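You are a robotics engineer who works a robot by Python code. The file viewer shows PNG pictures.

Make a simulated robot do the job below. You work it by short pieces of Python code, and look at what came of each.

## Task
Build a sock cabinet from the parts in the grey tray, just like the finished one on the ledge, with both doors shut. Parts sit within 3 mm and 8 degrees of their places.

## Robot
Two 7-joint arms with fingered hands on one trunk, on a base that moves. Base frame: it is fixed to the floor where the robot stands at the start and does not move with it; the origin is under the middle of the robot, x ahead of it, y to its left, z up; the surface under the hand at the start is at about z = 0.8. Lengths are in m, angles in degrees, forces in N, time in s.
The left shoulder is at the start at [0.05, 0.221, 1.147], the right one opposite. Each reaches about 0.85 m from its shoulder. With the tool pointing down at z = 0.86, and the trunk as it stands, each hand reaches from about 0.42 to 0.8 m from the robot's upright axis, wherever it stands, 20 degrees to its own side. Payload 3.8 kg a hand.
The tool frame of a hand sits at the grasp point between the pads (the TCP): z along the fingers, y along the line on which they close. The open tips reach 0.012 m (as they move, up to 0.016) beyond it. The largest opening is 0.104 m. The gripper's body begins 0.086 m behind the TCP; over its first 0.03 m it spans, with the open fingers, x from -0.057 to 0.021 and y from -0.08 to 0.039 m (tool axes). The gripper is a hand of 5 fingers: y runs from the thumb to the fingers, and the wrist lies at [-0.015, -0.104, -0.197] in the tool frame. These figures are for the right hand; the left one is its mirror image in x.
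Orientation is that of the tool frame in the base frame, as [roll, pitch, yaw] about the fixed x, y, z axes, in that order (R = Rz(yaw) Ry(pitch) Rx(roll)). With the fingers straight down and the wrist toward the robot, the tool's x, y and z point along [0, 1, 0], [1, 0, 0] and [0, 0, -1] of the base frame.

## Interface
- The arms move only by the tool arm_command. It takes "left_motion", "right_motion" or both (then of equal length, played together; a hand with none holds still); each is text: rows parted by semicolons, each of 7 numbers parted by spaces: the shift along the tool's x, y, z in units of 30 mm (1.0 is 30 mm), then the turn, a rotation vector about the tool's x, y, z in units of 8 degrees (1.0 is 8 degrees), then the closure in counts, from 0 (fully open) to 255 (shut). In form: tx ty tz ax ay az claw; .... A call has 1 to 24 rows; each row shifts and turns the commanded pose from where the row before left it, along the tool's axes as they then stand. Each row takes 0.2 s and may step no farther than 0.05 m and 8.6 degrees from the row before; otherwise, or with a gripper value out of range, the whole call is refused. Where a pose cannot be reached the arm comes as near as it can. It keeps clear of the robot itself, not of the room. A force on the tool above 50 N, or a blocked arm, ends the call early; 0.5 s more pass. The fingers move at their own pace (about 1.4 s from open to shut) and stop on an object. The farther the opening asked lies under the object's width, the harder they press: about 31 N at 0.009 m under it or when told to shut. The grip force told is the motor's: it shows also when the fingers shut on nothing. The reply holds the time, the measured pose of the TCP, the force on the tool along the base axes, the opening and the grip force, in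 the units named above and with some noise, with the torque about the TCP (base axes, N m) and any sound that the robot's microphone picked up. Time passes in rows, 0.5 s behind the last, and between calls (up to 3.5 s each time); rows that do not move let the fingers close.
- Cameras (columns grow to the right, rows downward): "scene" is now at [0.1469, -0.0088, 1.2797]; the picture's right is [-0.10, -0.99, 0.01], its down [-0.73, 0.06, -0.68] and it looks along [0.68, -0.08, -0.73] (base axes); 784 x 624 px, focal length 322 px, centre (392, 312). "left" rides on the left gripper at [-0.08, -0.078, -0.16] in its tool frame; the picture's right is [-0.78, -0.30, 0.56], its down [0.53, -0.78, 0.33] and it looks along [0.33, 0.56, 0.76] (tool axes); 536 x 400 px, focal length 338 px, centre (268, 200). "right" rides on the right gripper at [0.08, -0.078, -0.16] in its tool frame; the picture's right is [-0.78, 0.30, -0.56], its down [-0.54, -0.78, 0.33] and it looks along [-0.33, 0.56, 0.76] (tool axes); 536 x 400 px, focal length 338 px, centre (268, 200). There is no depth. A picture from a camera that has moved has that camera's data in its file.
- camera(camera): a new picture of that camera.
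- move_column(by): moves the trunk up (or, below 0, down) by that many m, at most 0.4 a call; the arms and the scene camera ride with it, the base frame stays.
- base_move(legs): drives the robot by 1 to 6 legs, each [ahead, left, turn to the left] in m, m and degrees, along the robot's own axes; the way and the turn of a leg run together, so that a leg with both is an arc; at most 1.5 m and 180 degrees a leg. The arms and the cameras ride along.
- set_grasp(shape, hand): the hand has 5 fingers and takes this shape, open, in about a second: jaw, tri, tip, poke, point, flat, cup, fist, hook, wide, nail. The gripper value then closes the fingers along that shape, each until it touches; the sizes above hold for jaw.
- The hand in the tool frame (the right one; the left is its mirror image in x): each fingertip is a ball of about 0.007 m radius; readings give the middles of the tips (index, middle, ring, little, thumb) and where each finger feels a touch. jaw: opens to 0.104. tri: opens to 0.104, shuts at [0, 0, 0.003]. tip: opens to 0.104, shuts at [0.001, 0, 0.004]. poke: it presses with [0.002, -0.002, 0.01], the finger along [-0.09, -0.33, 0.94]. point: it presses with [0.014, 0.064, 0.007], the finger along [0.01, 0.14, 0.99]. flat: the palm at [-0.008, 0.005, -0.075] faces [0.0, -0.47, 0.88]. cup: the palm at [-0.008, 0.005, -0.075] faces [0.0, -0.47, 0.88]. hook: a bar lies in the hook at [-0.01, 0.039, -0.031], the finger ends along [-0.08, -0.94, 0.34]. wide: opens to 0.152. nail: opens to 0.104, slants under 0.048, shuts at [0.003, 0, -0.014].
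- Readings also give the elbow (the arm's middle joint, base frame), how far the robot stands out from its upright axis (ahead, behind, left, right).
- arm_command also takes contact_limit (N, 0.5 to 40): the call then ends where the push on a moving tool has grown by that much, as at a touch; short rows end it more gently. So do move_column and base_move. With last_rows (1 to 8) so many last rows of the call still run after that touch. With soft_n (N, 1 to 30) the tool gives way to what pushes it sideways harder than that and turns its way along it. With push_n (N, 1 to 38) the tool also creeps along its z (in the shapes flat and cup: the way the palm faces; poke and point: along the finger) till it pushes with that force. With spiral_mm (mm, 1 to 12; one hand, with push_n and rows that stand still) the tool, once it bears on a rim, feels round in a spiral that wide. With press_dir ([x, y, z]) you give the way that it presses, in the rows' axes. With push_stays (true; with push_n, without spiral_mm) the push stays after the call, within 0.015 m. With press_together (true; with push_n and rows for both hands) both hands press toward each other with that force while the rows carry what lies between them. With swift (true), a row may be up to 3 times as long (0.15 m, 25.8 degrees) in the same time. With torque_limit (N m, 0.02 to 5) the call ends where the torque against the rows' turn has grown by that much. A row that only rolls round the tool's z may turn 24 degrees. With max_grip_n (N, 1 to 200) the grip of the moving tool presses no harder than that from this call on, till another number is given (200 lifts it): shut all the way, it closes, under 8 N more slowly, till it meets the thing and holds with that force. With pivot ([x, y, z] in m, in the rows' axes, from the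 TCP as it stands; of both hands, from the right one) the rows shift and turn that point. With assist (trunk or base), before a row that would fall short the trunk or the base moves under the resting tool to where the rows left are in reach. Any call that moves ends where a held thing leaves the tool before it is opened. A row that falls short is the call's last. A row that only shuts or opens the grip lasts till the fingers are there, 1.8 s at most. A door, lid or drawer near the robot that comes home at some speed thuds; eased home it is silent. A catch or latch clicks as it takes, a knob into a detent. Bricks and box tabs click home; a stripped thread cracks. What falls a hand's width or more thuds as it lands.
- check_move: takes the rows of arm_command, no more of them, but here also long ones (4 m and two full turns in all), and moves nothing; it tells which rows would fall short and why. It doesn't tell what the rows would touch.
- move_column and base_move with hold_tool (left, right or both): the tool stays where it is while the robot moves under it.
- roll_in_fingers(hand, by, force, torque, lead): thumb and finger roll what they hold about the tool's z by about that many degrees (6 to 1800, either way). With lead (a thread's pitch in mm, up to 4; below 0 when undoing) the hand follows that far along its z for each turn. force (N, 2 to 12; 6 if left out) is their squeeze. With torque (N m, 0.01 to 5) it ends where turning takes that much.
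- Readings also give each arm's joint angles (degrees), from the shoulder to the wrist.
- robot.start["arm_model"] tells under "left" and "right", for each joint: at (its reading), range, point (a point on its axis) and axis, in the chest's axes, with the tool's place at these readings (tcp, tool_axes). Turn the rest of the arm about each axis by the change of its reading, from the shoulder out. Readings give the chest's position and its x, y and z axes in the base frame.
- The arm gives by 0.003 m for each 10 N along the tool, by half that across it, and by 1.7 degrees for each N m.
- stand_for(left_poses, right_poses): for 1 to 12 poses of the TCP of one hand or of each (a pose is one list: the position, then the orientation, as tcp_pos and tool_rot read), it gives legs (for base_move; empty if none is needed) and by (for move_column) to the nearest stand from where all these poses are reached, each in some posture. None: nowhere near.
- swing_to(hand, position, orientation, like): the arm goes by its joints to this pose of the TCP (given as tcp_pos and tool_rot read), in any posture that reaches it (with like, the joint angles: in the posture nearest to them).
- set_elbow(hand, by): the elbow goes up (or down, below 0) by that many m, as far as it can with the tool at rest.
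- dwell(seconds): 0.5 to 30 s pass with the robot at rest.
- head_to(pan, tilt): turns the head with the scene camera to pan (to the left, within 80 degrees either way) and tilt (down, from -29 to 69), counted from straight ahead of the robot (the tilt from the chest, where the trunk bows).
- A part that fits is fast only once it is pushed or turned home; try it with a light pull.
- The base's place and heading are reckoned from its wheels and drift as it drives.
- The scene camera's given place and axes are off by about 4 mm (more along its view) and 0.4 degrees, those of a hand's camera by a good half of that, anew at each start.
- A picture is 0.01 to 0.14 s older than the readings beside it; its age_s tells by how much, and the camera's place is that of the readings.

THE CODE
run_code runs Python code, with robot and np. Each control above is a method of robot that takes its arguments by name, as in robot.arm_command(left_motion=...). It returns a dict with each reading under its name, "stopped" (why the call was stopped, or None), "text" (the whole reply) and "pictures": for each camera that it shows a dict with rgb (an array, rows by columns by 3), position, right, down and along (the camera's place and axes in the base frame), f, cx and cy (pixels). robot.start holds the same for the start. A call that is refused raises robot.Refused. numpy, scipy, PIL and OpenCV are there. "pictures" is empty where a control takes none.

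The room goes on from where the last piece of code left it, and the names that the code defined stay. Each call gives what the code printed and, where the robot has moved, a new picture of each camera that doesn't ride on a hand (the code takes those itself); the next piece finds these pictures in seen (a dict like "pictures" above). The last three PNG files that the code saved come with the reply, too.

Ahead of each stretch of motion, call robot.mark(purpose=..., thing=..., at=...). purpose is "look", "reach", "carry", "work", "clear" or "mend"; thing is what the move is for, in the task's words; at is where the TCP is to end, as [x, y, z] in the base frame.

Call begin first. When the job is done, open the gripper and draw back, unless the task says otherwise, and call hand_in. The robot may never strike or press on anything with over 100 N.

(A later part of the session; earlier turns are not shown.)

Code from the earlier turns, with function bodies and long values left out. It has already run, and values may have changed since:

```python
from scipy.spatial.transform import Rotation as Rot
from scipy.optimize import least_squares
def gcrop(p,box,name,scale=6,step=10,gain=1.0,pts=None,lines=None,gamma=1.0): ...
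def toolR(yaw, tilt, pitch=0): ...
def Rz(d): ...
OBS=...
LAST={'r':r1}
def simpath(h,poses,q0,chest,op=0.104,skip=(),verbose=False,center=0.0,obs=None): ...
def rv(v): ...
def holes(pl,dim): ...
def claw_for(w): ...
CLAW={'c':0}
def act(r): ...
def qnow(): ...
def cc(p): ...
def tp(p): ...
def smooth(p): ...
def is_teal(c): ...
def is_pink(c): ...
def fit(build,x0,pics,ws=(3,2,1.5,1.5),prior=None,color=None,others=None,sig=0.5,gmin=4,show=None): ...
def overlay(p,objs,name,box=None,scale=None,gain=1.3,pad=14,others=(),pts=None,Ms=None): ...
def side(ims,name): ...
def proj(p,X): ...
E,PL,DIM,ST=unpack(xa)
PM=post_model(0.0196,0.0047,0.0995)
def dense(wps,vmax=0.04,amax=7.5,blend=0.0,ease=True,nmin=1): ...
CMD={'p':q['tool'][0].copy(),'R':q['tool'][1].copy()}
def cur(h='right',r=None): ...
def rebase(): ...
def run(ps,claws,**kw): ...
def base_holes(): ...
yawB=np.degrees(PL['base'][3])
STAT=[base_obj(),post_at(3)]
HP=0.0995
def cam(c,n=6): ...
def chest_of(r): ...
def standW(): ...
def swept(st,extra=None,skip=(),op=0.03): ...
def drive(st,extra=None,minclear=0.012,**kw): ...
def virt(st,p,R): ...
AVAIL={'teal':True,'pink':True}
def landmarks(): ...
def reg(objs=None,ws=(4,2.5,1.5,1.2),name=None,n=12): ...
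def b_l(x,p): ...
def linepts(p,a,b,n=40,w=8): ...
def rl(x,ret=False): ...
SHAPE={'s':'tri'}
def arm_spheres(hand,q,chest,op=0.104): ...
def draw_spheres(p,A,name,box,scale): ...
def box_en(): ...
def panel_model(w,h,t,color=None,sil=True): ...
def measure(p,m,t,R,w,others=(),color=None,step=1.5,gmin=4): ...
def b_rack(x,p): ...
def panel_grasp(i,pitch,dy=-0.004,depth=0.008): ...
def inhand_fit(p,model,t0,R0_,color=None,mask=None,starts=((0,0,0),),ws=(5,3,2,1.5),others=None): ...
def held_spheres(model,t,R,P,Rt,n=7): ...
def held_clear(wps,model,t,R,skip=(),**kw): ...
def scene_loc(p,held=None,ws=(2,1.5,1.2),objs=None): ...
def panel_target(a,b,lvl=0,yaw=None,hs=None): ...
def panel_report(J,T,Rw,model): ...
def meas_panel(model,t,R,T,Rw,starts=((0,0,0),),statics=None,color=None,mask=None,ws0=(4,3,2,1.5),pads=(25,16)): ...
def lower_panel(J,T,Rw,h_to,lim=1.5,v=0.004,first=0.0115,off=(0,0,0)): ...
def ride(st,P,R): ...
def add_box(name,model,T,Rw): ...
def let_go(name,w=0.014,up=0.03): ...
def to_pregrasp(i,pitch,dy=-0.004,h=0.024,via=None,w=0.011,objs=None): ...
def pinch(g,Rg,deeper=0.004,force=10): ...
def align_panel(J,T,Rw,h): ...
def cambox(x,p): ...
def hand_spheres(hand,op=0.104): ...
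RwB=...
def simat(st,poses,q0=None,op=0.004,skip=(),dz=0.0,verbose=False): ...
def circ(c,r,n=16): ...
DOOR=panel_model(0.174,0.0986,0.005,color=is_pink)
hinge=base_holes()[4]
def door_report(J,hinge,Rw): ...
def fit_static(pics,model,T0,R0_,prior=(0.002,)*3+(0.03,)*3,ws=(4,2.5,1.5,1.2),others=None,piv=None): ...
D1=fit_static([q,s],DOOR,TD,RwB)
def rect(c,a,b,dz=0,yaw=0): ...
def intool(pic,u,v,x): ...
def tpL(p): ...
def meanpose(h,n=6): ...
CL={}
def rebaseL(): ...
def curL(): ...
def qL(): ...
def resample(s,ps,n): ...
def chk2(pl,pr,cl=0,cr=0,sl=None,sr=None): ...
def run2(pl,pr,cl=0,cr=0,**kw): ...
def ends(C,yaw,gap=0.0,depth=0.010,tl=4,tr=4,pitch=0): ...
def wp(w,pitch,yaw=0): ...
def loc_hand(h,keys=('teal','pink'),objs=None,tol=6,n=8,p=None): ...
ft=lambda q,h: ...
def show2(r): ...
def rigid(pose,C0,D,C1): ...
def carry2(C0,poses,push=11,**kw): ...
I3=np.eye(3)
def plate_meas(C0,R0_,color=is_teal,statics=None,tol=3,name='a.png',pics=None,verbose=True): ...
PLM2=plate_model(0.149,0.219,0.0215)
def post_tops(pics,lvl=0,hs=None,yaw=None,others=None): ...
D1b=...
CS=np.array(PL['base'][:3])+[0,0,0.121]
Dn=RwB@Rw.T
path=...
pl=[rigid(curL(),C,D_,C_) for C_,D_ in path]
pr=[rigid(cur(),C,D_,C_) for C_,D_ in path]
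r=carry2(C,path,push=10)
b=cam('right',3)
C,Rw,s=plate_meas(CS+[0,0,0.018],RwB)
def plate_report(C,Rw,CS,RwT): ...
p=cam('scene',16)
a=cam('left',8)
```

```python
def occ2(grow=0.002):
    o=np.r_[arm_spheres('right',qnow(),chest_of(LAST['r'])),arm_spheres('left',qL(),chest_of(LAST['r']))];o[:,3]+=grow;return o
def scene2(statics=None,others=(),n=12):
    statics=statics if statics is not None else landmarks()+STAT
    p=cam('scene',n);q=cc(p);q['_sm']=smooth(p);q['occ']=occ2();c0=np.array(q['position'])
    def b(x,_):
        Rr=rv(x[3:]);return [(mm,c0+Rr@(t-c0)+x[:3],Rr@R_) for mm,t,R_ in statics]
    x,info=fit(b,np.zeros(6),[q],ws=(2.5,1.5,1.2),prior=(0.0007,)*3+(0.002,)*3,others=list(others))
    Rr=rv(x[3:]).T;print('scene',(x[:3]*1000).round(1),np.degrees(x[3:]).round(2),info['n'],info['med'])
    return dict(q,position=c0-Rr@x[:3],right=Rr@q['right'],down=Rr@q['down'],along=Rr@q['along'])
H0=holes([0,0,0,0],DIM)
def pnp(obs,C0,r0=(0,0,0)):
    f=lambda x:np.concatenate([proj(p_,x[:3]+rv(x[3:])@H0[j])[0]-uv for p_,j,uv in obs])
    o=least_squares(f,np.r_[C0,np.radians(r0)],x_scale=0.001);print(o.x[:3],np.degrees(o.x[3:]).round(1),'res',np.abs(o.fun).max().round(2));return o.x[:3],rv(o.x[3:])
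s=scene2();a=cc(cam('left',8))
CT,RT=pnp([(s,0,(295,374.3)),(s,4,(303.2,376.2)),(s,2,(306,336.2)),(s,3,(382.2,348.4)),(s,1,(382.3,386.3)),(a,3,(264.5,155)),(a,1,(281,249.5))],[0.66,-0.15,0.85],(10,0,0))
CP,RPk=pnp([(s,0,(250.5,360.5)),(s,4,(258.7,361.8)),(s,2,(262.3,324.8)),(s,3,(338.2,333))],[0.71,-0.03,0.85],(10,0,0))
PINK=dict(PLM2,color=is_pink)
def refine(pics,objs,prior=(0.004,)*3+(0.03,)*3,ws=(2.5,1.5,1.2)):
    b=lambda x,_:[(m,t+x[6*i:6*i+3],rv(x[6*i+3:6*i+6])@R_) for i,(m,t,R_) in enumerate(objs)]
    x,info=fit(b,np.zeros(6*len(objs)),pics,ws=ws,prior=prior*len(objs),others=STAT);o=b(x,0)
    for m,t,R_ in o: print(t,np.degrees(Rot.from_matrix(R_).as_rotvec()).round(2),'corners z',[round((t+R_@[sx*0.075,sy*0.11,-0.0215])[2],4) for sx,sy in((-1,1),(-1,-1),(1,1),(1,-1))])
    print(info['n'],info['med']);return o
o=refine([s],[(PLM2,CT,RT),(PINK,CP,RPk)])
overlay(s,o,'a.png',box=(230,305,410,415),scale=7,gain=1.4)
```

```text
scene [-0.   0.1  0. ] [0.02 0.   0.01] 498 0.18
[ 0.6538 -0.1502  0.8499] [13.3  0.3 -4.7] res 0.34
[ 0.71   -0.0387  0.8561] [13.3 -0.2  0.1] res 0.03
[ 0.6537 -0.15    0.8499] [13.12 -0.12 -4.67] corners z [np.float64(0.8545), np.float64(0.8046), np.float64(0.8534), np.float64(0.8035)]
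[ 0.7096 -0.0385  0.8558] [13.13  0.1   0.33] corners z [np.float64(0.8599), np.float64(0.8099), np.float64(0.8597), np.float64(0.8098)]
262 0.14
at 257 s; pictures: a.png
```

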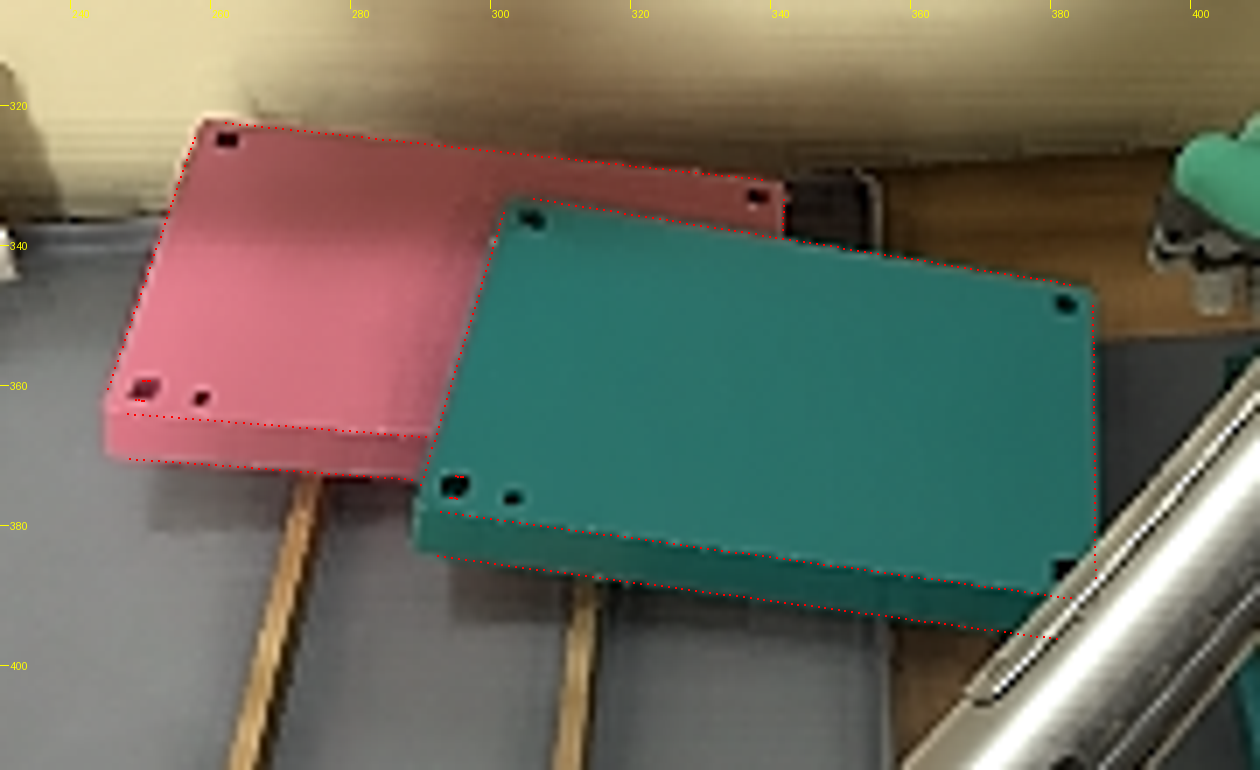

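```python
(_,CT,RT),(_,CP,RPk)=o
rebase();rebaseL();print(curL()[0],cur()[0])
SHAPE['s']='tri'
yT=np.degrees(np.arctan2(RT[1,0],RT[0,0]));print(yT)
def tipends(gap=0.004):
    RL_=toolR(yT,-4);RR_=toolR(yT,4);mid=np.array([0,0,0.003])
    cL=CT+RT@[0,0.1098+0.007+gap,-0.010]
    cR=CT+RT@[0,-0.1098,0]+Rz(yT)@[0,-0.008-gap,-0.009]
    return (cL-RL_@mid,RL_),(cR-RR_@mid,RR_)
GL,GR=tipends();print(GL[0],GR[0])
OBS.pop('plates',None)
WL=[(curL()[0]+[0,0.03,0.015],curL()[1]),(np.array([0.60,-0.10,0.965]),GL[1]),(GL[0]+[0,0,0.045],GL[1],0.025)]
WR=[(cur()[0]+[0,0,0.02],cur()[1]),(np.array([0.60,-0.33,0.975]),GR[1]),(np.array([0.642,-0.272,0.955]),GR[1]),(GR[0]+[0,0,0.06],GR[1],0.025)]
pl=dense([curL()]+WL,0.04,6);pr=dense([cur()]+WR,0.035,6);n=max(len(pl),len(pr));print(len(pl),len(pr))
pl=pl+[pl[-1]]*(n-len(pl));pr=resample(cur(),pr,n)
ch=chest_of(LAST['r'])
print(simpath('left',pl+dense([pl[-1],GL],0.015),qL(),ch,op=0.066))
print(simpath('right',pr+dense([pr[-1],GR],0.015),qnow(),ch,op=0.066,verbose=True))
print(chk2(pl+[GL],pr+[GR]))
def handgap(pl,pr,op=0.066):
    out=[]
    for (PL_,RL_),(PR_,RR_) in zip(pl,pr):
        A=hand_spheres('left',op);B=hand_spheres('right',op);a=PL_+A[:,:3]@RL_.T;b=PR_+B[:,:3]@RR_.T
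        out.append(round(float((np.linalg.norm(a[:,None]-b[None],axis=2)-A[:,3][:,None]-B[:,3][None]).min()),3))
    return out
print(handgap([curL()]+pl+[GL],[cur()]+pr+[GR]))
```

```text
[ 0.511  -0.3188  0.9638] [ 0.5287 -0.4836  0.962 ]
-4.647934666203602
[ 0.6636 -0.0303  0.8706] [ 0.6439 -0.2687  0.819 ]
12 12
({'ledge': 0.025, 'poster': 0.042, 'post2_0': 0.021, 'post0_0': 0.027, 'sideL0': 0.031, 'back0': 0.034, 'door0': 0.038}, 'err', np.float64(0.0), 'margin', 7, array([ 45.,   8., -19.,  51.,  18., -55.,   6.]))
[ 0.53  -0.481  0.976] [  92.   66. -107.  102. -119.   44. -129.] 0.0 [ 0.159 -0.676  1.267] {'post3_0': 0.024, 'post1_0': 0.036, 'sideR0': 0.035, 'back0': 0.034}
[ 0.541 -0.456  0.981] [  92.   62. -106.  101. -121.   46. -125.] 0.0 [ 0.178 -0.665  1.268] {'post3_0': 0.035, 'back0': 0.04}
[ 0.556 -0.426  0.979] [  91.   56. -106.   99. -123.   48. -119.] 0.0 [ 0.202 -0.647  1.266] {'back0': 0.04}
[ 0.57  -0.395  0.978] [  91.   50. -105.   96. -124.   50. -115.] 0.0 [ 0.225 -0.626  1.264] {}
[ 0.584 -0.365  0.977] [  90.   44. -104.   92. -125.   52. -112.] 0.0 [ 0.245 -0.602  1.261] {'ledge': 0.038}
[ 0.599 -0.334  0.975] [  89.   38. -104.   87. -125.   53. -109.] 0.0 [ 0.264 -0.576  1.258] {'ledge': 0.033, 'post2_0': 0.03, 'sideL0': 0.04, 'back0': 0.036}
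[ 0.616 -0.307  0.967] [  88.   31. -103.   79. -125.   53. -109.] 0.0 [ 0.28  -0.546  1.251] {'ledge': 0.029, 'post2_0': 0.017, 'sideL0': 0.03, 'back0': 0.028}
[ 0.635 -0.282  0.958] [  87.   24. -103.   71. -123.   52. -111.] 0.0 [ 0.292 -0.513  1.243] {'ledge': 0.027, 'post2_0': 0.017, 'sideL0': 0.038, 'back0': 0.032}
[ 0.642 -0.271  0.939] [  84.   20. -103.   65. -124.   50. -111.] 0.0 [ 0.296 -0.495  1.232] {'ledge': 0.029, 'post2_0': 0.024, 'back0': 0.035}
[ 0.643 -0.27   0.915] [  82.   19. -104.   62. -125.   48. -111.] 0.0 [ 0.296 -0.487  1.22 ] {'ledge': 0.034, 'post2_0': 0.02, 'sideL0': 0.038, 'back0': 0.031}
[ 0.644 -0.269  0.891] [  80.   17. -105.   59. -126.   45. -110.] 0.0 [ 0.295 -0.477  1.208] {'ledge': 0.038, 'post2_0': 0.015, 'sideL0': 0.034, 'back0': 0.027}
[ 0.644 -0.269  0.879] [  78.   16. -105.   56. -127.   44. -110.] 0.0 [ 0.295 -0.472  1.201] {'post2_0': 0.012, 'sideL0': 0.032, 'back0': 0.025}
[ 0.644 -0.269  0.871] [  78.   15. -105.   55. -127.   43. -110.] 0.0 [ 0.294 -0.469  1.197] {'post2_0': 0.012, 'sideL0': 0.03, 'back0': 0.024}
[ 0.644 -0.269  0.856] [  76.   14. -105.   52. -127.   41. -111.] 0.0 [ 0.293 -0.462  1.189] {'cab': 0.033, 'post2_0': 0.007, 'sideL0': 0.026, 'back0': 0.021}
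[ 0.644 -0.269  0.842] [  74.   12. -106.   49. -127.   40. -111.] 0.0 [ 0.291 -0.454  1.18 ] {'table': 0.026, 'cab': 0.025, 'post2_0': 0.007, 'sideL0': 0.025, 'back0': 0.019}
[ 0.644 -0.269  0.827] [  73.   10. -106.   45. -127.   38. -112.] 0.0 [ 0.289 -0.445  1.171] {'table': 0.012, 'cab': 0.022, 'post2_0': 0.001, 'sideL0': 0.018, 'back0': 0.009}
[ 0.644 -0.269  0.819] [  72.    9. -106.   43. -127.   37. -112.] 0.0 [ 0.287 -0.44   1.167] {'table': 0.004, 'cab': 0.02, 'post2_0': -0.006, 'sideL0': 0.011, 'back0': 0.002}
({'table': 0.004, 'ledge': 0.027, 'poster': 0.045, 'cab': 0.02, 'post3_0': 0.024, 'post2_0': -0.006, 'post1_0': 0.036, 'sideL0': 0.011, 'sideR0': 0.035, 'back0': 0.002, 'door0': 0.047}, 'err', np.float64(0.0), 'margin', 32, array([  72.,    9., -106.,   43., -127.,   37., -112.]))
every row is in reach
left fingertips at the last pose, as now bent (base frame): [[0.722, -0.033, 0.869], [0.724, -0.016, 0.867], [0.726, 0.001, 0.87], [0.724, 0.017, 0.888], [0.604, -0.019, 0.87]]
right fingertips at the last pose, as now bent (base frame): [[0.706, -0.261, 0.815], [0.708, -0.278, 0.814], [0.706, -0.294, 0.817], [0.702, -0.311, 0.835], [0.591, -0.259, 0.817]]
[-0.016, -0.015, -0.006, -0.001, 0.005, 0.014, 0.023, 0.034, 0.03, 0.031, 0.04, 0.057, 0.066, 0.072]
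at 260 s; pictures: scene
```

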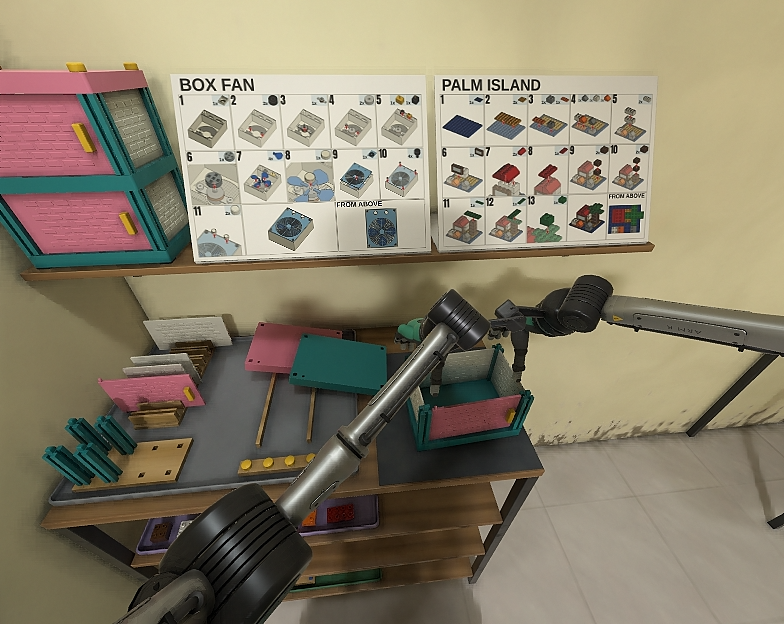

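```python
def add_post_obs(j,lvl=0,hs=None):
    h=(base_holes()[j]+[0,0,lvl*0.121]) if hs is None else hs[j]
    OBS['post%d_%d'%(j,lvl)]=([h[0]-0.0107,h[1]-0.0107,h[2]],[h[0]+0.0107,h[1]+0.0107,h[2]+HP]);OBS['peg%d_%d'%(j,lvl)]=([h[0]-0.0043,h[1]-0.0043,h[2]],[h[0]+0.0043,h[1]+0.0043,h[2]+HP+0.01])
for j in range(4): add_post_obs(j)
def tipends(gap=0.004):
    RL_=toolR(yT,-4);RR_=toolR(yT,3,-4);mid=np.array([0,0,0.003])
    cL=CT+RT@[0.002,0.1098+0.007+gap,-0.010]
    cR=CT+RT@[0.003,-0.1098,0]+Rz(yT)@[0,-0.008-gap,-0.0085]
    return (cL-RL_@mid,RL_),(cR-RR_@mid,RR_)
GL,GR=tipends(0.003);print(GL[0],GR[0])
WL=[(curL()[0]+[0,0.04,0.015],curL()[1]),(np.array([0.60,-0.10,0.965]),GL[1]),(GL[0]+[0,0,0.05],GL[1],0.025)]
WR=[(cur()[0]+[0,0,0.02],cur()[1]),(np.array([0.595,-0.33,0.975]),toolR(yT,3,0)),(np.array([0.640,-0.268,0.962]),toolR(yT,3,0)),(GR[0]+[0,0,0.075],GR[1],0.025)]
pl=dense([curL()]+WL,0.045,6);pr=dense([cur()]+WR,0.033,6);n=max(len(pl),len(pr));print(len(pl),len(pr))
pl=pl+[pl[-1]]*(n-len(pl));pr=resample(cur(),pr,n)
print(simpath('left',pl+dense([pl[-1],GL],0.015),qL(),ch,op=0.066))
print(simpath('right',pr+dense([pr[-1],GR],0.015),qnow(),ch,op=0.066))
SHAPE['s']='jaw';print(simpath('right',pr,qnow(),ch,op=0.104));SHAPE['s']='tri'
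print(chk2(pl+[GL],pr+[GR])[:60]);print(handgap([curL()]+pl+[GL],[cur()]+pr+[GR]))
```

```text
[ 0.6655 -0.0314  0.8704] [ 0.6472 -0.2679  0.8195]
11 12
({'ledge': 0.022, 'poster': 0.039, 'post2_0': 0.031, 'post0_0': 0.036, 'sideL0': 0.031, 'back0': 0.034, 'door0': 0.039, 'peg0_0': 0.031, 'peg2_0': 0.023}, 'err', np.float64(0.0), 'margin', 7, array([ 46.,   7., -19.,  50.,  18., -54.,   6.]))
({'table': 0.002, 'ledge': 0.02, 'poster': 0.037, 'cab': 0.024, 'post3_0': 0.034, 'post2_0': 0.014, 'post1_0': 0.044, 'sideL0': 0.021, 'sideR0': 0.035, 'back0': 0.012, 'door0': 0.047, 'peg1_0': 0.042, 'peg2_0': 0.008, 'peg3_0': 0.026}, 'err', np.float64(0.0), 'margin', 28, array([  71.,    5., -103.,   33., -117.,   39., -126.]))
({'ledge': 0.02, 'poster': 0.037, 'post3_0': 0.034, 'post2_0': 0.017, 'post1_0': 0.039, 'sideL0': 0.031, 'sideR0': 0.036, 'back0': 0.03, 'door0': 0.039, 'peg1_0': 0.034, 'peg2_0': 0.02, 'peg3_0': 0.024}, 'err', np.float64(0.0), 'margin', 37, array([  80.,   14., -103.,   52., -118.,   47., -120.]))
every row is in reach
left fingertips at the last pose, as n
[-0.016, -0.012, -0.001, 0.009, 0.022, 0.035, 0.048, 0.044, 0.037, 0.035, 0.045, 0.054, 0.057, 0.065]
at 262 s; pictures: scene
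```

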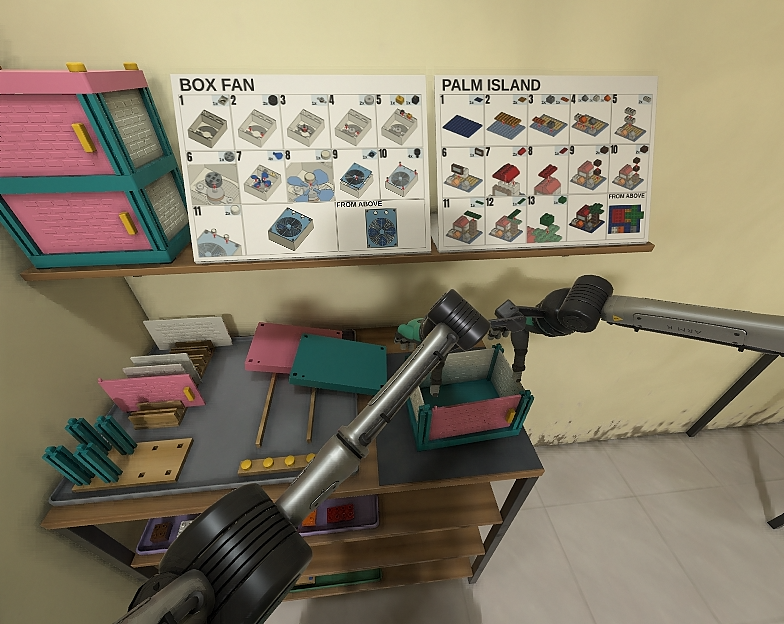

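```python
robot.mark(purpose="mend",thing="teal shelf that slipped out and lies on the pink roof",at=[float(v) for v in GR[0]])
r=robot.set_grasp(shape='tip',hand='left');r=robot.set_grasp(shape='tip',hand='right');act(r);CLAW['c']=0
rebase();rebaseL();print(curL()[0],cur()[0])
CW=claw_for(0.066)
r=run2(pl,pr,CW,CW)
print(r['left_fingertips'],r['right_fingertips'])
a=cam('left');b=cam('right');side([gcrop(a,(0,0,536,400),None,scale=1.6,step=40),gcrop(b,(0,0,536,400),None,scale=1.6,step=40)],'a.png')
```

```text
t 263.5 stop None | right [0.5362, -0.48, 0.9616] [-179.3, -4.1, 91.8] F [0.1, 0.5, 0.2] w 0.0923 g 0.0 q [90.5, 66.0, -107.4, 101.6, -120.5, 42.2, -128.5]
[ 0.5112 -0.3188  0.9642] [ 0.5287 -0.4836  0.9619]
t 266.7 stop None | right [0.653, -0.2617, 0.8935] [-176.1, -2.8, 86.0] F [0.4, -0.6, -0.1] w 0.0692 g 0.0 q [79.2, 13.4, -102.1, 51.7, -119.2, 47.7, -119.6]
    right joints allow a turn about the tool's z of: [40.0, -30.0]
t 266.7 stop None | left [0.6662, -0.0252, 0.9191] [-179.9, 3.6, 86.0] F [0.4, -0.8, 0.7] w 0.0653 g 0.0 q [50.3, 17.2, -34.5, 59.2, 29.7, -59.7, 16.4]
[[0.0005, 0.0396, 0.0037], [0.0093, -0.0042, -0.0472], [0.0254, -0.0076, -0.056], [0.0371, -0.0082, -0.0623], [0.0002, -0.0413, 0.0028]] [[0.0002, 0.0399, 0.0044], [-0.0085, -0.004, -0.0473], [-0.0245, -0.0068, -0.0551], [-0.0363, -0.0084, -0.0619], [0.0003, -0.0414, 0.0027]]
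at 267 s; pictures: scene, a.png
```

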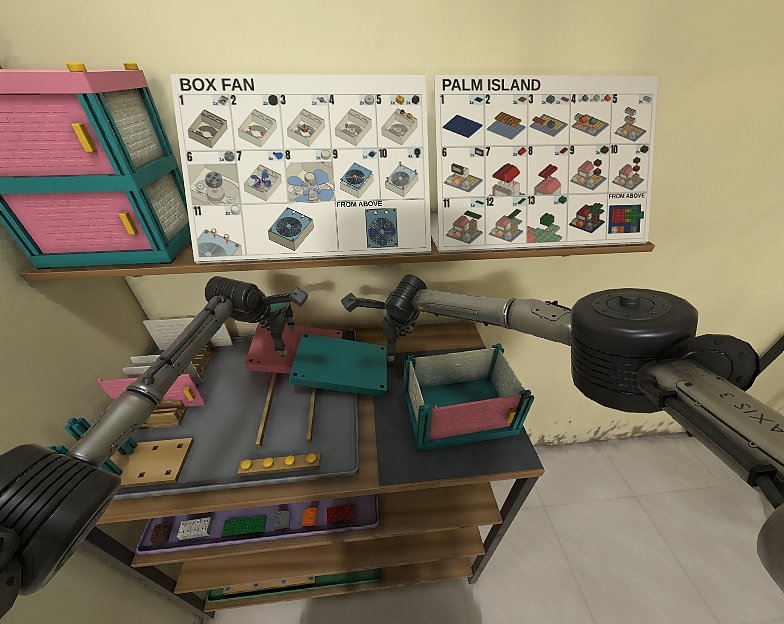

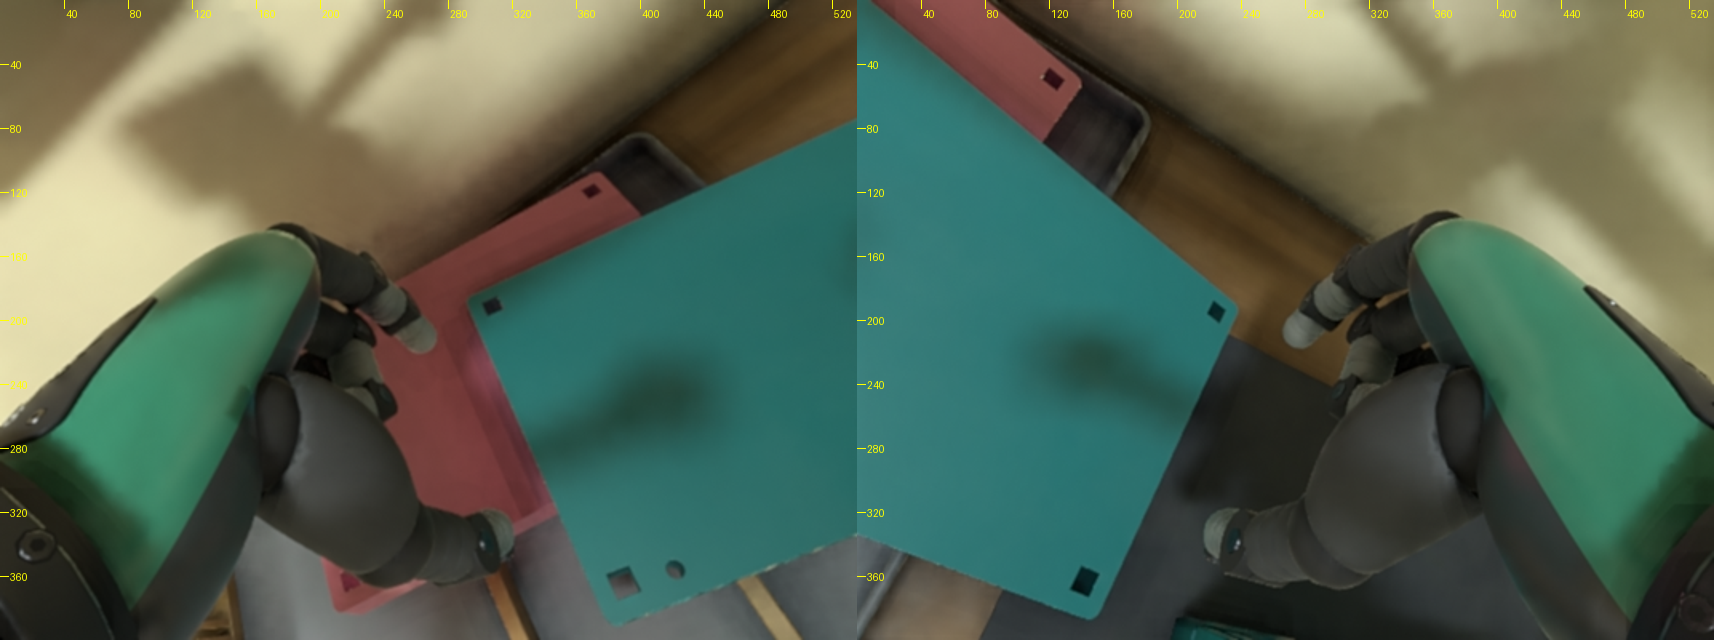

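```python
def hocc(h,P,R,op,grow=0.004):
    sh=SHAPE['s'];S=hand_spheres(h,op);return np.c_[P+S[:,:3]@R.T,S[:,3]+grow]
def hand_on(h,objs,op=0.066,ws=(5,3,2,1.5),prior=(0.002,)*3+(0.002,)*3,n=6,p=None):
    """true tool pose of hand h from known objects"""
    p=p or cam(h,n);q=cc(p);q['_sm']=smooth(p);P,R=(tp if h=='right' else tpL)(p);q['occ']=hocc(h,P,R,op)[:25];c0=P
    def b(x,_):
        Rr=rv(x[3:]);return [(m,c0+Rr@(t-c0)+x[:3],Rr@R_) for m,t,R_ in objs]
    x,info=fit(b,np.zeros(6),[q],ws=ws,prior=prior)
    Rr=rv(x[3:]).T;f=lambda X:c0+Rr@(np.array(X)-x[:3]-c0)
    q2=dict(q,position=f(q['position']),right=Rr@q['right'],down=Rr@q['down'],along=Rr@q['along']);q2['tool']=(f(P),Rr@R)
    print(h,'delta',(-x[:3]*1000).round(1),np.degrees(-x[3:]).round(2),info['n'],info['med']);return q2
s=scene2();o=refine([s],[(PLM2,CT,RT),(PINK,CP,RPk)]);(_,CT,RT),(_,CP,RPk)=o
ql=hand_on('left',o);qr=hand_on('right',o)
side([overlay(ql,o,None,box=(200,60,536,400),scale=2.5),overlay(qr,o,None,box=(0,20,336,400),scale=2.3)],'a.png')
GL,GR=tipends(0.003);print((ql['tool'][0]-GL[0])*1000,(qr['tool'][0]-GR[0])*1000)
```

```text
scene [ 0.   0.1 -0.1] [0.01 0.02 0.03] 711 0.19
[ 0.6513 -0.1504  0.8532] [13.25  0.12 -4.51] corners z [np.float64(0.8583), np.float64(0.8079), np.float64(0.8566), np.float64(0.8062)]
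[ 0.7098 -0.0386  0.8561] [13.3   0.34  0.52] corners z [np.float64(0.8609), np.float64(0.8103), np.float64(0.8602), np.float64(0.8096)]
301 0.16
left delta [-1.7 -1.4  0.6] [-0.04  0.    0.04] 648 0.26
right delta [-1.1  0.6  1.6] [-0.06 -0.06 -0.05] 595 0.13
[-0.3786  0.4134 48.7545] [ 0.2788  1.13   72.8702]
at 267 s; pictures: a.png
```

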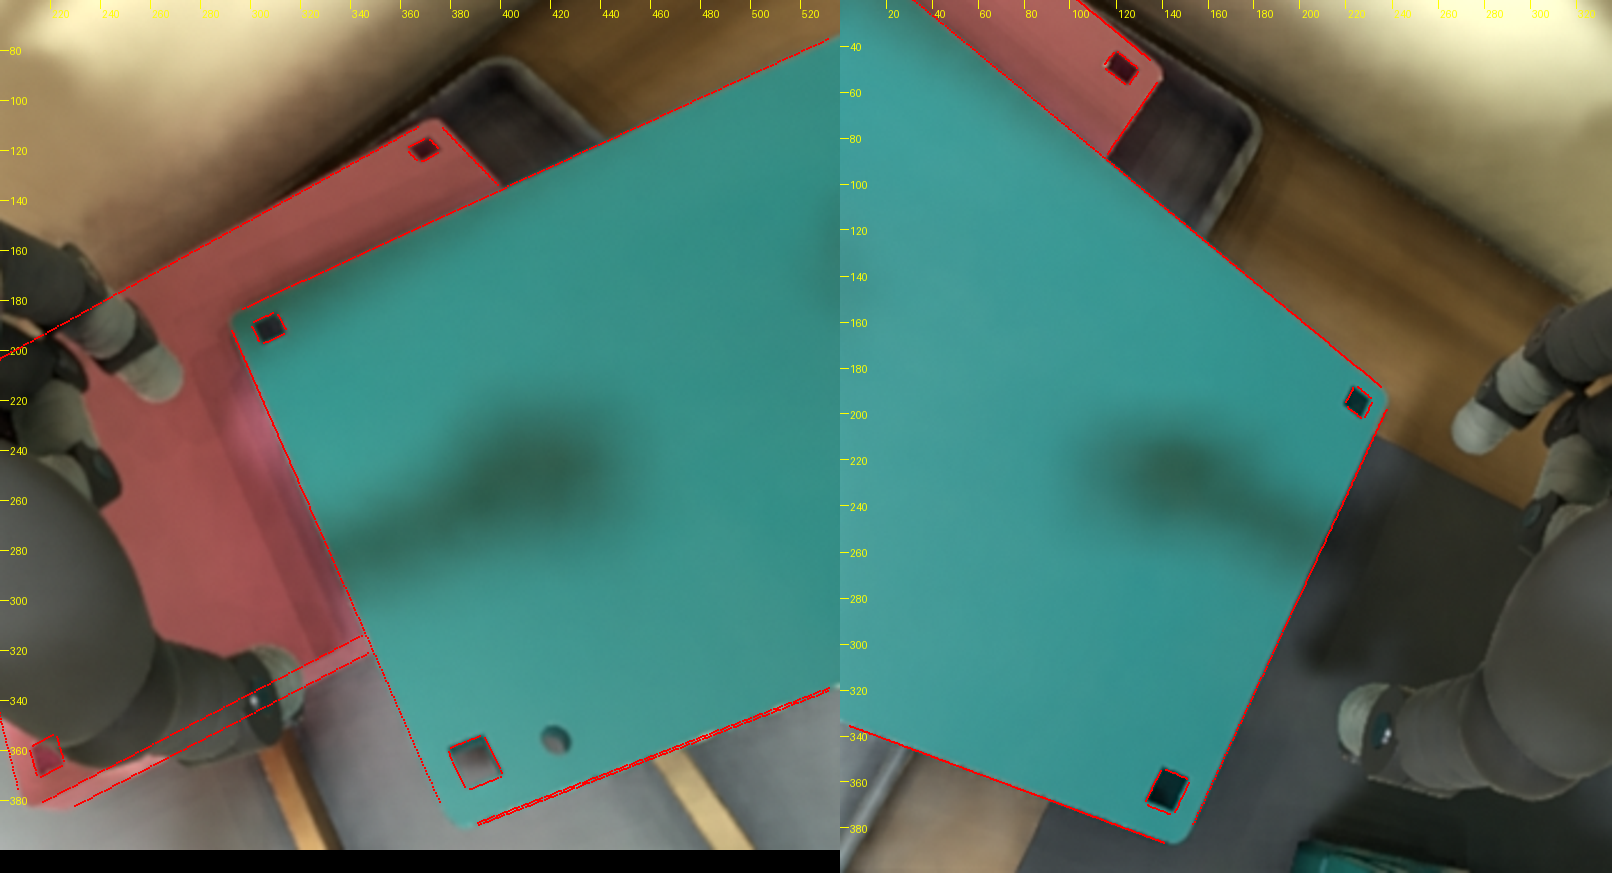

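```python
def adopt2(ql,qr): CL['p'],CL['R']=ql['tool'][0].copy(),ql['tool'][1].copy();CMD['p'],CMD['R']=qr['tool'][0].copy(),qr['tool'][1].copy()
adopt2(ql,qr)
pr=dense([cur(),(GR[0]+[0,0,0.04],GR[1]),GR],0.005,3,blend=0,ease=False);pl=resample(curL(),dense([curL(),(GL[0]+[0,0,0.03],GL[1]),GL],0.005,3,blend=0,ease=False),len(pr))
r=run2(pl,pr,CW,CW,contact_limit=3)
ql=hand_on('left',o);qr=hand_on('right',o)
for q_,h in((ql,'left'),(qr,'right')): print((((ft(q_,h)-CT)@RT)[[0,4]]*1000).round(1))
side([overlay(ql,o,None,box=(200,60,536,400),scale=2.5),overlay(qr,o,None,box=(0,20,336,400),scale=2.3)],'a.png')
```

```text
t 270.2 stop None | right [0.6506, -0.2633, 0.8214] [-175.6, -2.9, 85.8] F [0.0, 0.3, -0.1] w 0.0692 g 0.1 q [70.9, 5.1, -102.3, 34.3, -117.4, 39.4, -125.8]
    right joints allow a turn about the tool's z of: [20.0, -20.0]
t 270.2 stop None | left [0.6676, -0.0243, 0.8732] [-180.0, 4.1, 85.9] F [-0.2, -0.5, -0.3] w 0.0653 g 0.0 q [49.3, 14.6, -34.7, 50.9, 29.7, -52.1, 14.0]
left delta [-1.5 -1.6  0.8] [-0.03  0.05 -0.05] 647 0.25
right delta [-1.4  1.   1.9] [-0.12 -0.08  0.02] 494 0.13
[[ 43.  120.9  -9.7]
 [-37.9 120.8  -9.5]]
[[  42.5 -122.9   -8.2]
 [ -38.5 -121.3   -1.5]]
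at 270 s; pictures: scene, a.png
```

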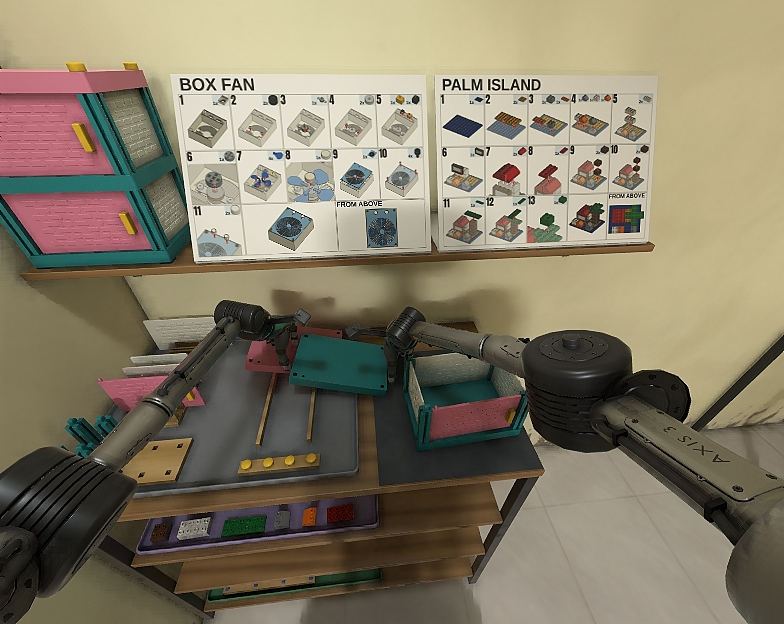

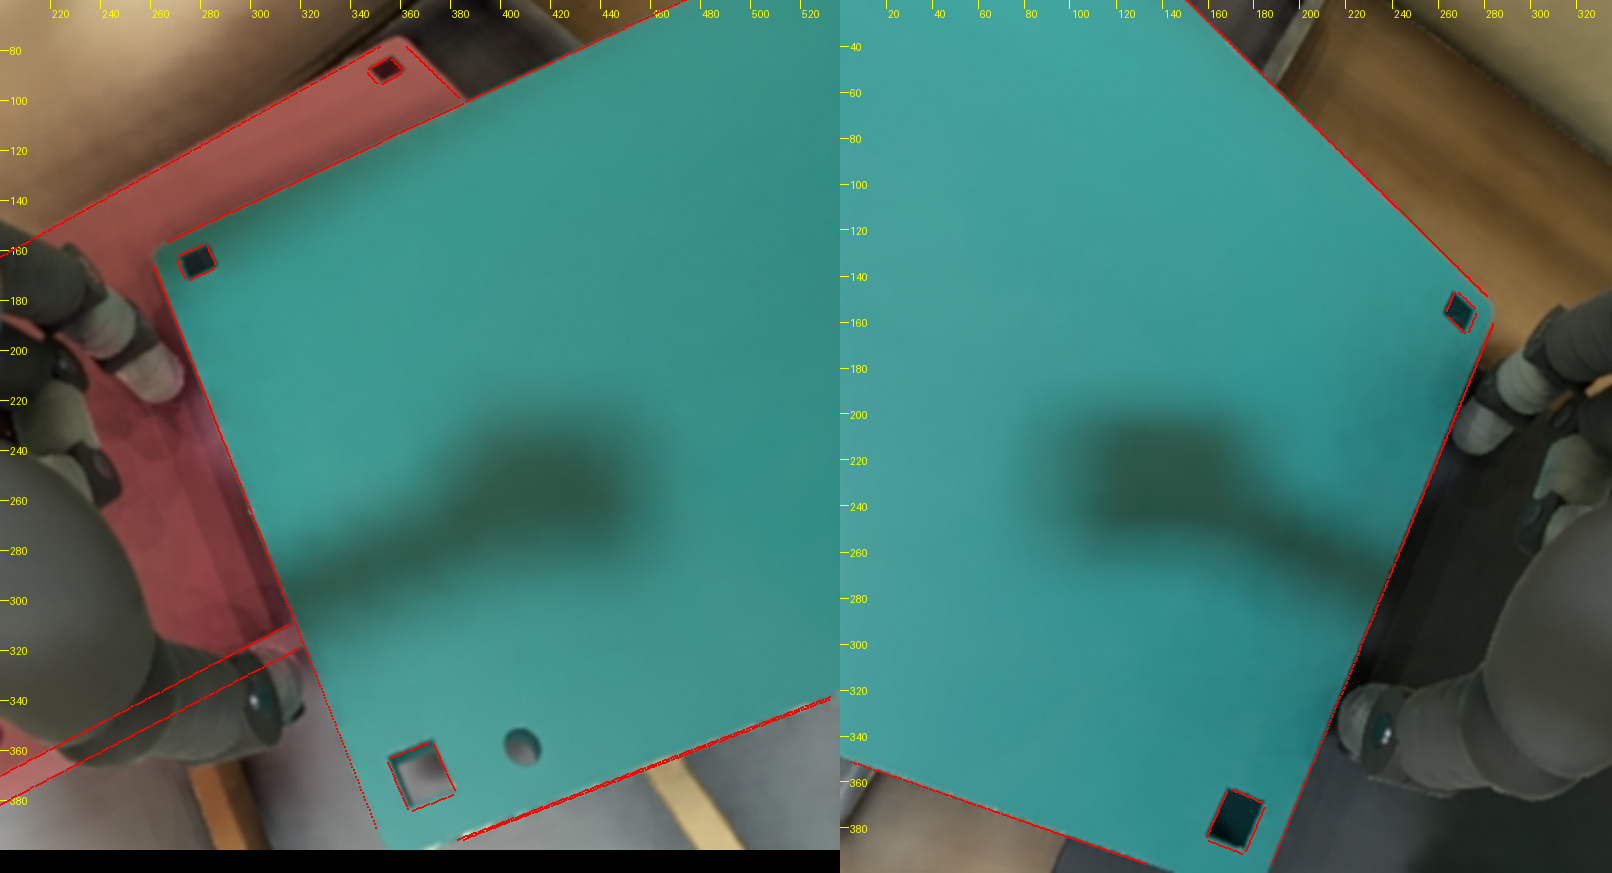

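```python
adopt2(ql,qr);P,R=cur()
Pn,Rn=P+[0,0.0012,-0.003],toolR(yT-0.8,3,-2.5)
r=run([(Pn,Rn)],CW,contact_limit=3)
piv=[float(v) for v in cur()[1].T@(CT-[0,0,0.0107]-cur()[0])]
r=run2([curL()]*7,[cur()]*7,CW,CW,push_n=20,press_together=True,pivot=piv);show2(r)
a=cam('left',3);b=cam('right',3)
side([gcrop(a,(160,100,460,400),None,scale=2.8,step=20,gain=1.3),gcrop(b,(76,100,376,400),None,scale=2.8,step=20,gain=1.3)],'a.png')
```

```text
t 270.9 stop None | right [0.6513, -0.2632, 0.8184] [-177.6, -3.0, 85.1] F [0.3, -0.7, 0.3] w 0.0692 g 0.0 q [71.0, 6.3, -104.2, 37.4, -121.7, 38.4, -119.3]
    right joints allow a turn about the tool's z of: [20.0, -20.0]
t 272.8 stop None | right [0.6533, -0.2547, 0.8196] [-177.5, -2.3, 83.8] F [-1.2, -19.6, -3.0] w 0.0599 g 1.0 q [70.8, 2.9, -103.9, 33.0, -121.0, 39.6, -119.9]
    right_mean force: [-0.44, -12.17, -0.88] | right_touch: [[0.0029, 0.04, -0.0059], -, -, -, [0.0006, -0.0364, -0.0025]] | right joints allow a turn about the tool's z of: [10.0, -20.0]
t 272.8 stop None | left [0.6673, -0.0366, 0.8698] [179.9, 3.3, 86.8] F [1.6, 17.8, 6.6] w 0.0621 g 9.0 q [49.3, 13.2, -35.4, 50.6, 26.8, -52.0, 16.7]
left [0.0029, 0.0377, 0.003] [0.0053, -0.0374, 0.0032] touch [[-0.0013, 0.0394, 0.0083], None, None, None, [0.0, -0.037, 0.0043]] meanF [0.65, 12.04, 4.41] T [0.14, -0.13, 0.39]
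right [-0.0028, 0.0372, 0.0042] [-0.006, -0.0345, 0.0035] touch [[0.0029, 0.04, -0.0059], None, None, None, [0.0006, -0.0364, -0.0025]] meanF [-0.44, -12.17, -0.88] T [0.05, 0.01, -0.25]
at 273 s; pictures: scene, a.png
```

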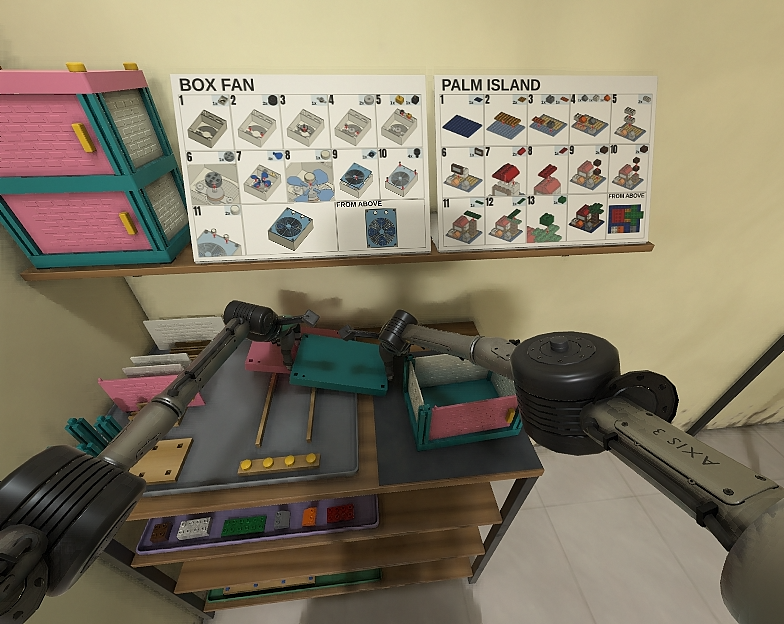

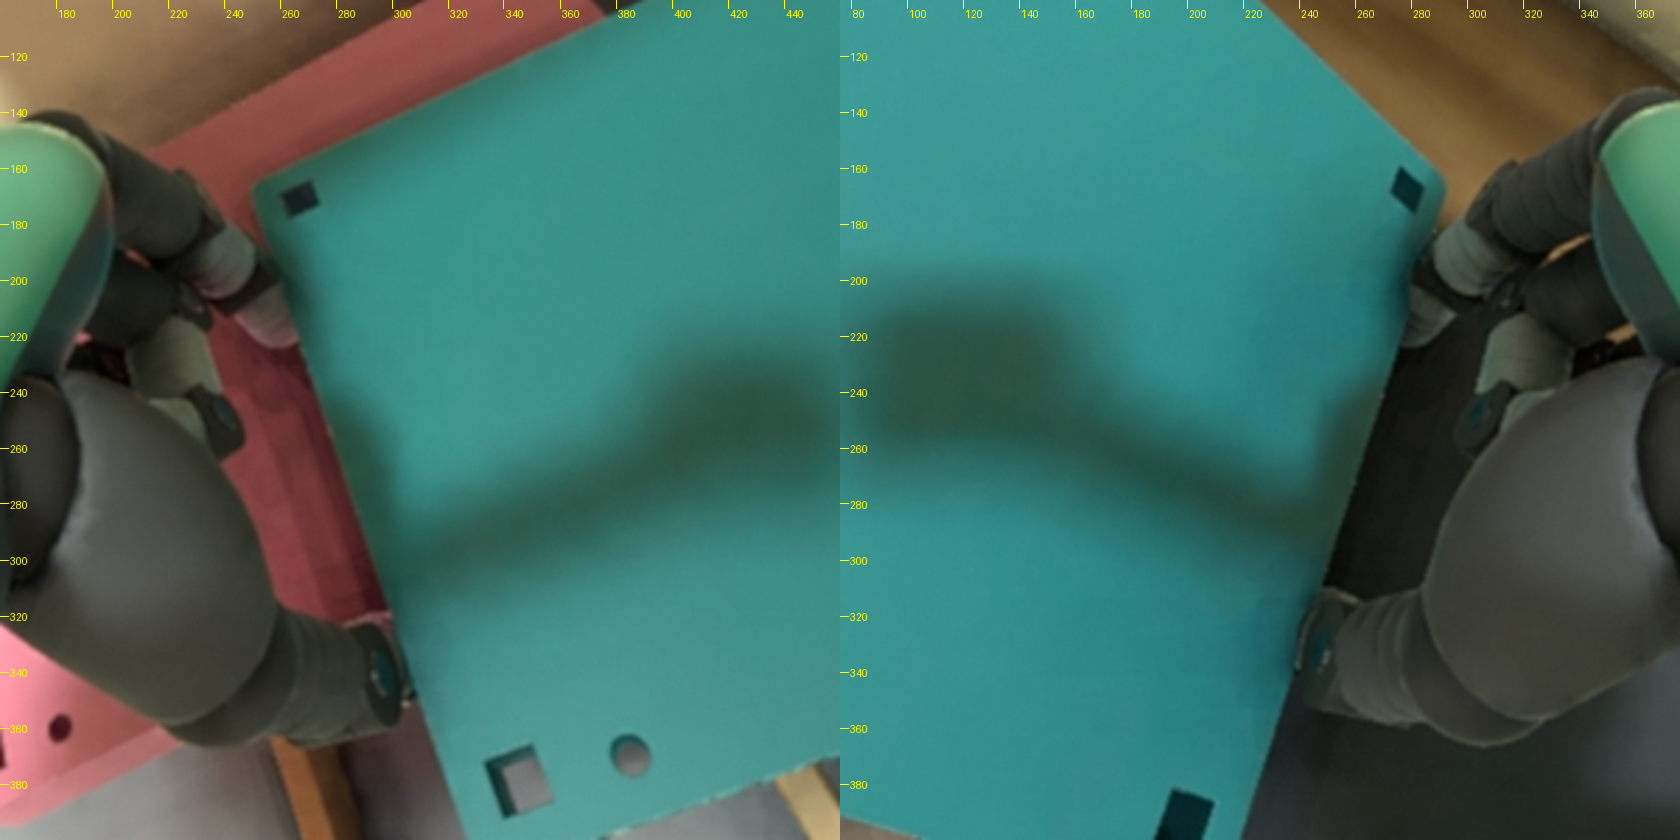

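```python
(PL_,RL_),(PR_,RR_)=curL(),cur();n=15
pl=[];pr=[]
for i in range(n):
    t=(i+1)/n;u=min(1,(i+1)/4);sm=t*t*(3-2*t)*0.5+t*0.5
    pl.append((PL_+[0,0.0015*sm,0.001+0.005*u],Rz(3.2*u)@RL_));pr.append((PR_+[0,-0.004*sm,0.057*sm],Rz(-3.0*u)@RR_))
pl+=[pl[-1]]*3;pr+=[pr[-1]]*3
print(chk2(pl,pr,CW,CW)[:40])
r=run2(pl,pr,CW,CW,push_n=20,press_together=True);show2(r)
a=cam('left',3);b=cam('right',3)
side([gcrop(a,(160,100,460,400),None,scale=2.8,step=20,gain=1.3),gcrop(b,(76,100,376,400),None,scale=2.8,step=20,gain=1.3)],'a.png')
```

```text
every row is in reach
left fingertips at
t 276.7 stop None | right [0.6556, -0.2556, 0.879] [-177.6, -2.4, 81.5] F [-1.6, -19.7, -0.3] w 0.0625 g 0.5 q [78.1, 10.0, -104.0, 48.5, -122.9, 48.1, -112.0]
    right_mean force: [-1.64, -20.14, -0.65] | right_touch: [[0.0033, 0.0378, -0.0013], -, -, -, [-0.0037, -0.0367, -0.0019]] | right joints allow a turn about the tool's z of: [30.0, -30.0]
t 276.7 stop None | left [0.6656, -0.0362, 0.8704] [-179.7, 3.3, 90.2] F [2.5, 19.9, -1.9] w 0.0563 g 1.0 q [48.6, 13.0, -35.4, 52.3, 23.4, -53.6, 21.9]
left [0.0022, 0.0366, 0.0031] [0.008, -0.0339, 0.0024] touch [[-0.0021, 0.0393, -0.0023], None, None, None, [0.0019, -0.0366, -0.0025]] meanF [1.79, 19.72, -1.45] T [-0.03, 0.01, 0.2]
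right [-0.0033, 0.037, 0.0051] [-0.0104, -0.0348, 0.0019] touch [[0.0033, 0.0378, -0.0013], None, None, None, [-0.0037, -0.0367, -0.0019]] meanF [-1.64, -20.14, -0.65] T [0.06, -0.05, -0.02]
at 277 s; pictures: scene, a.png
```

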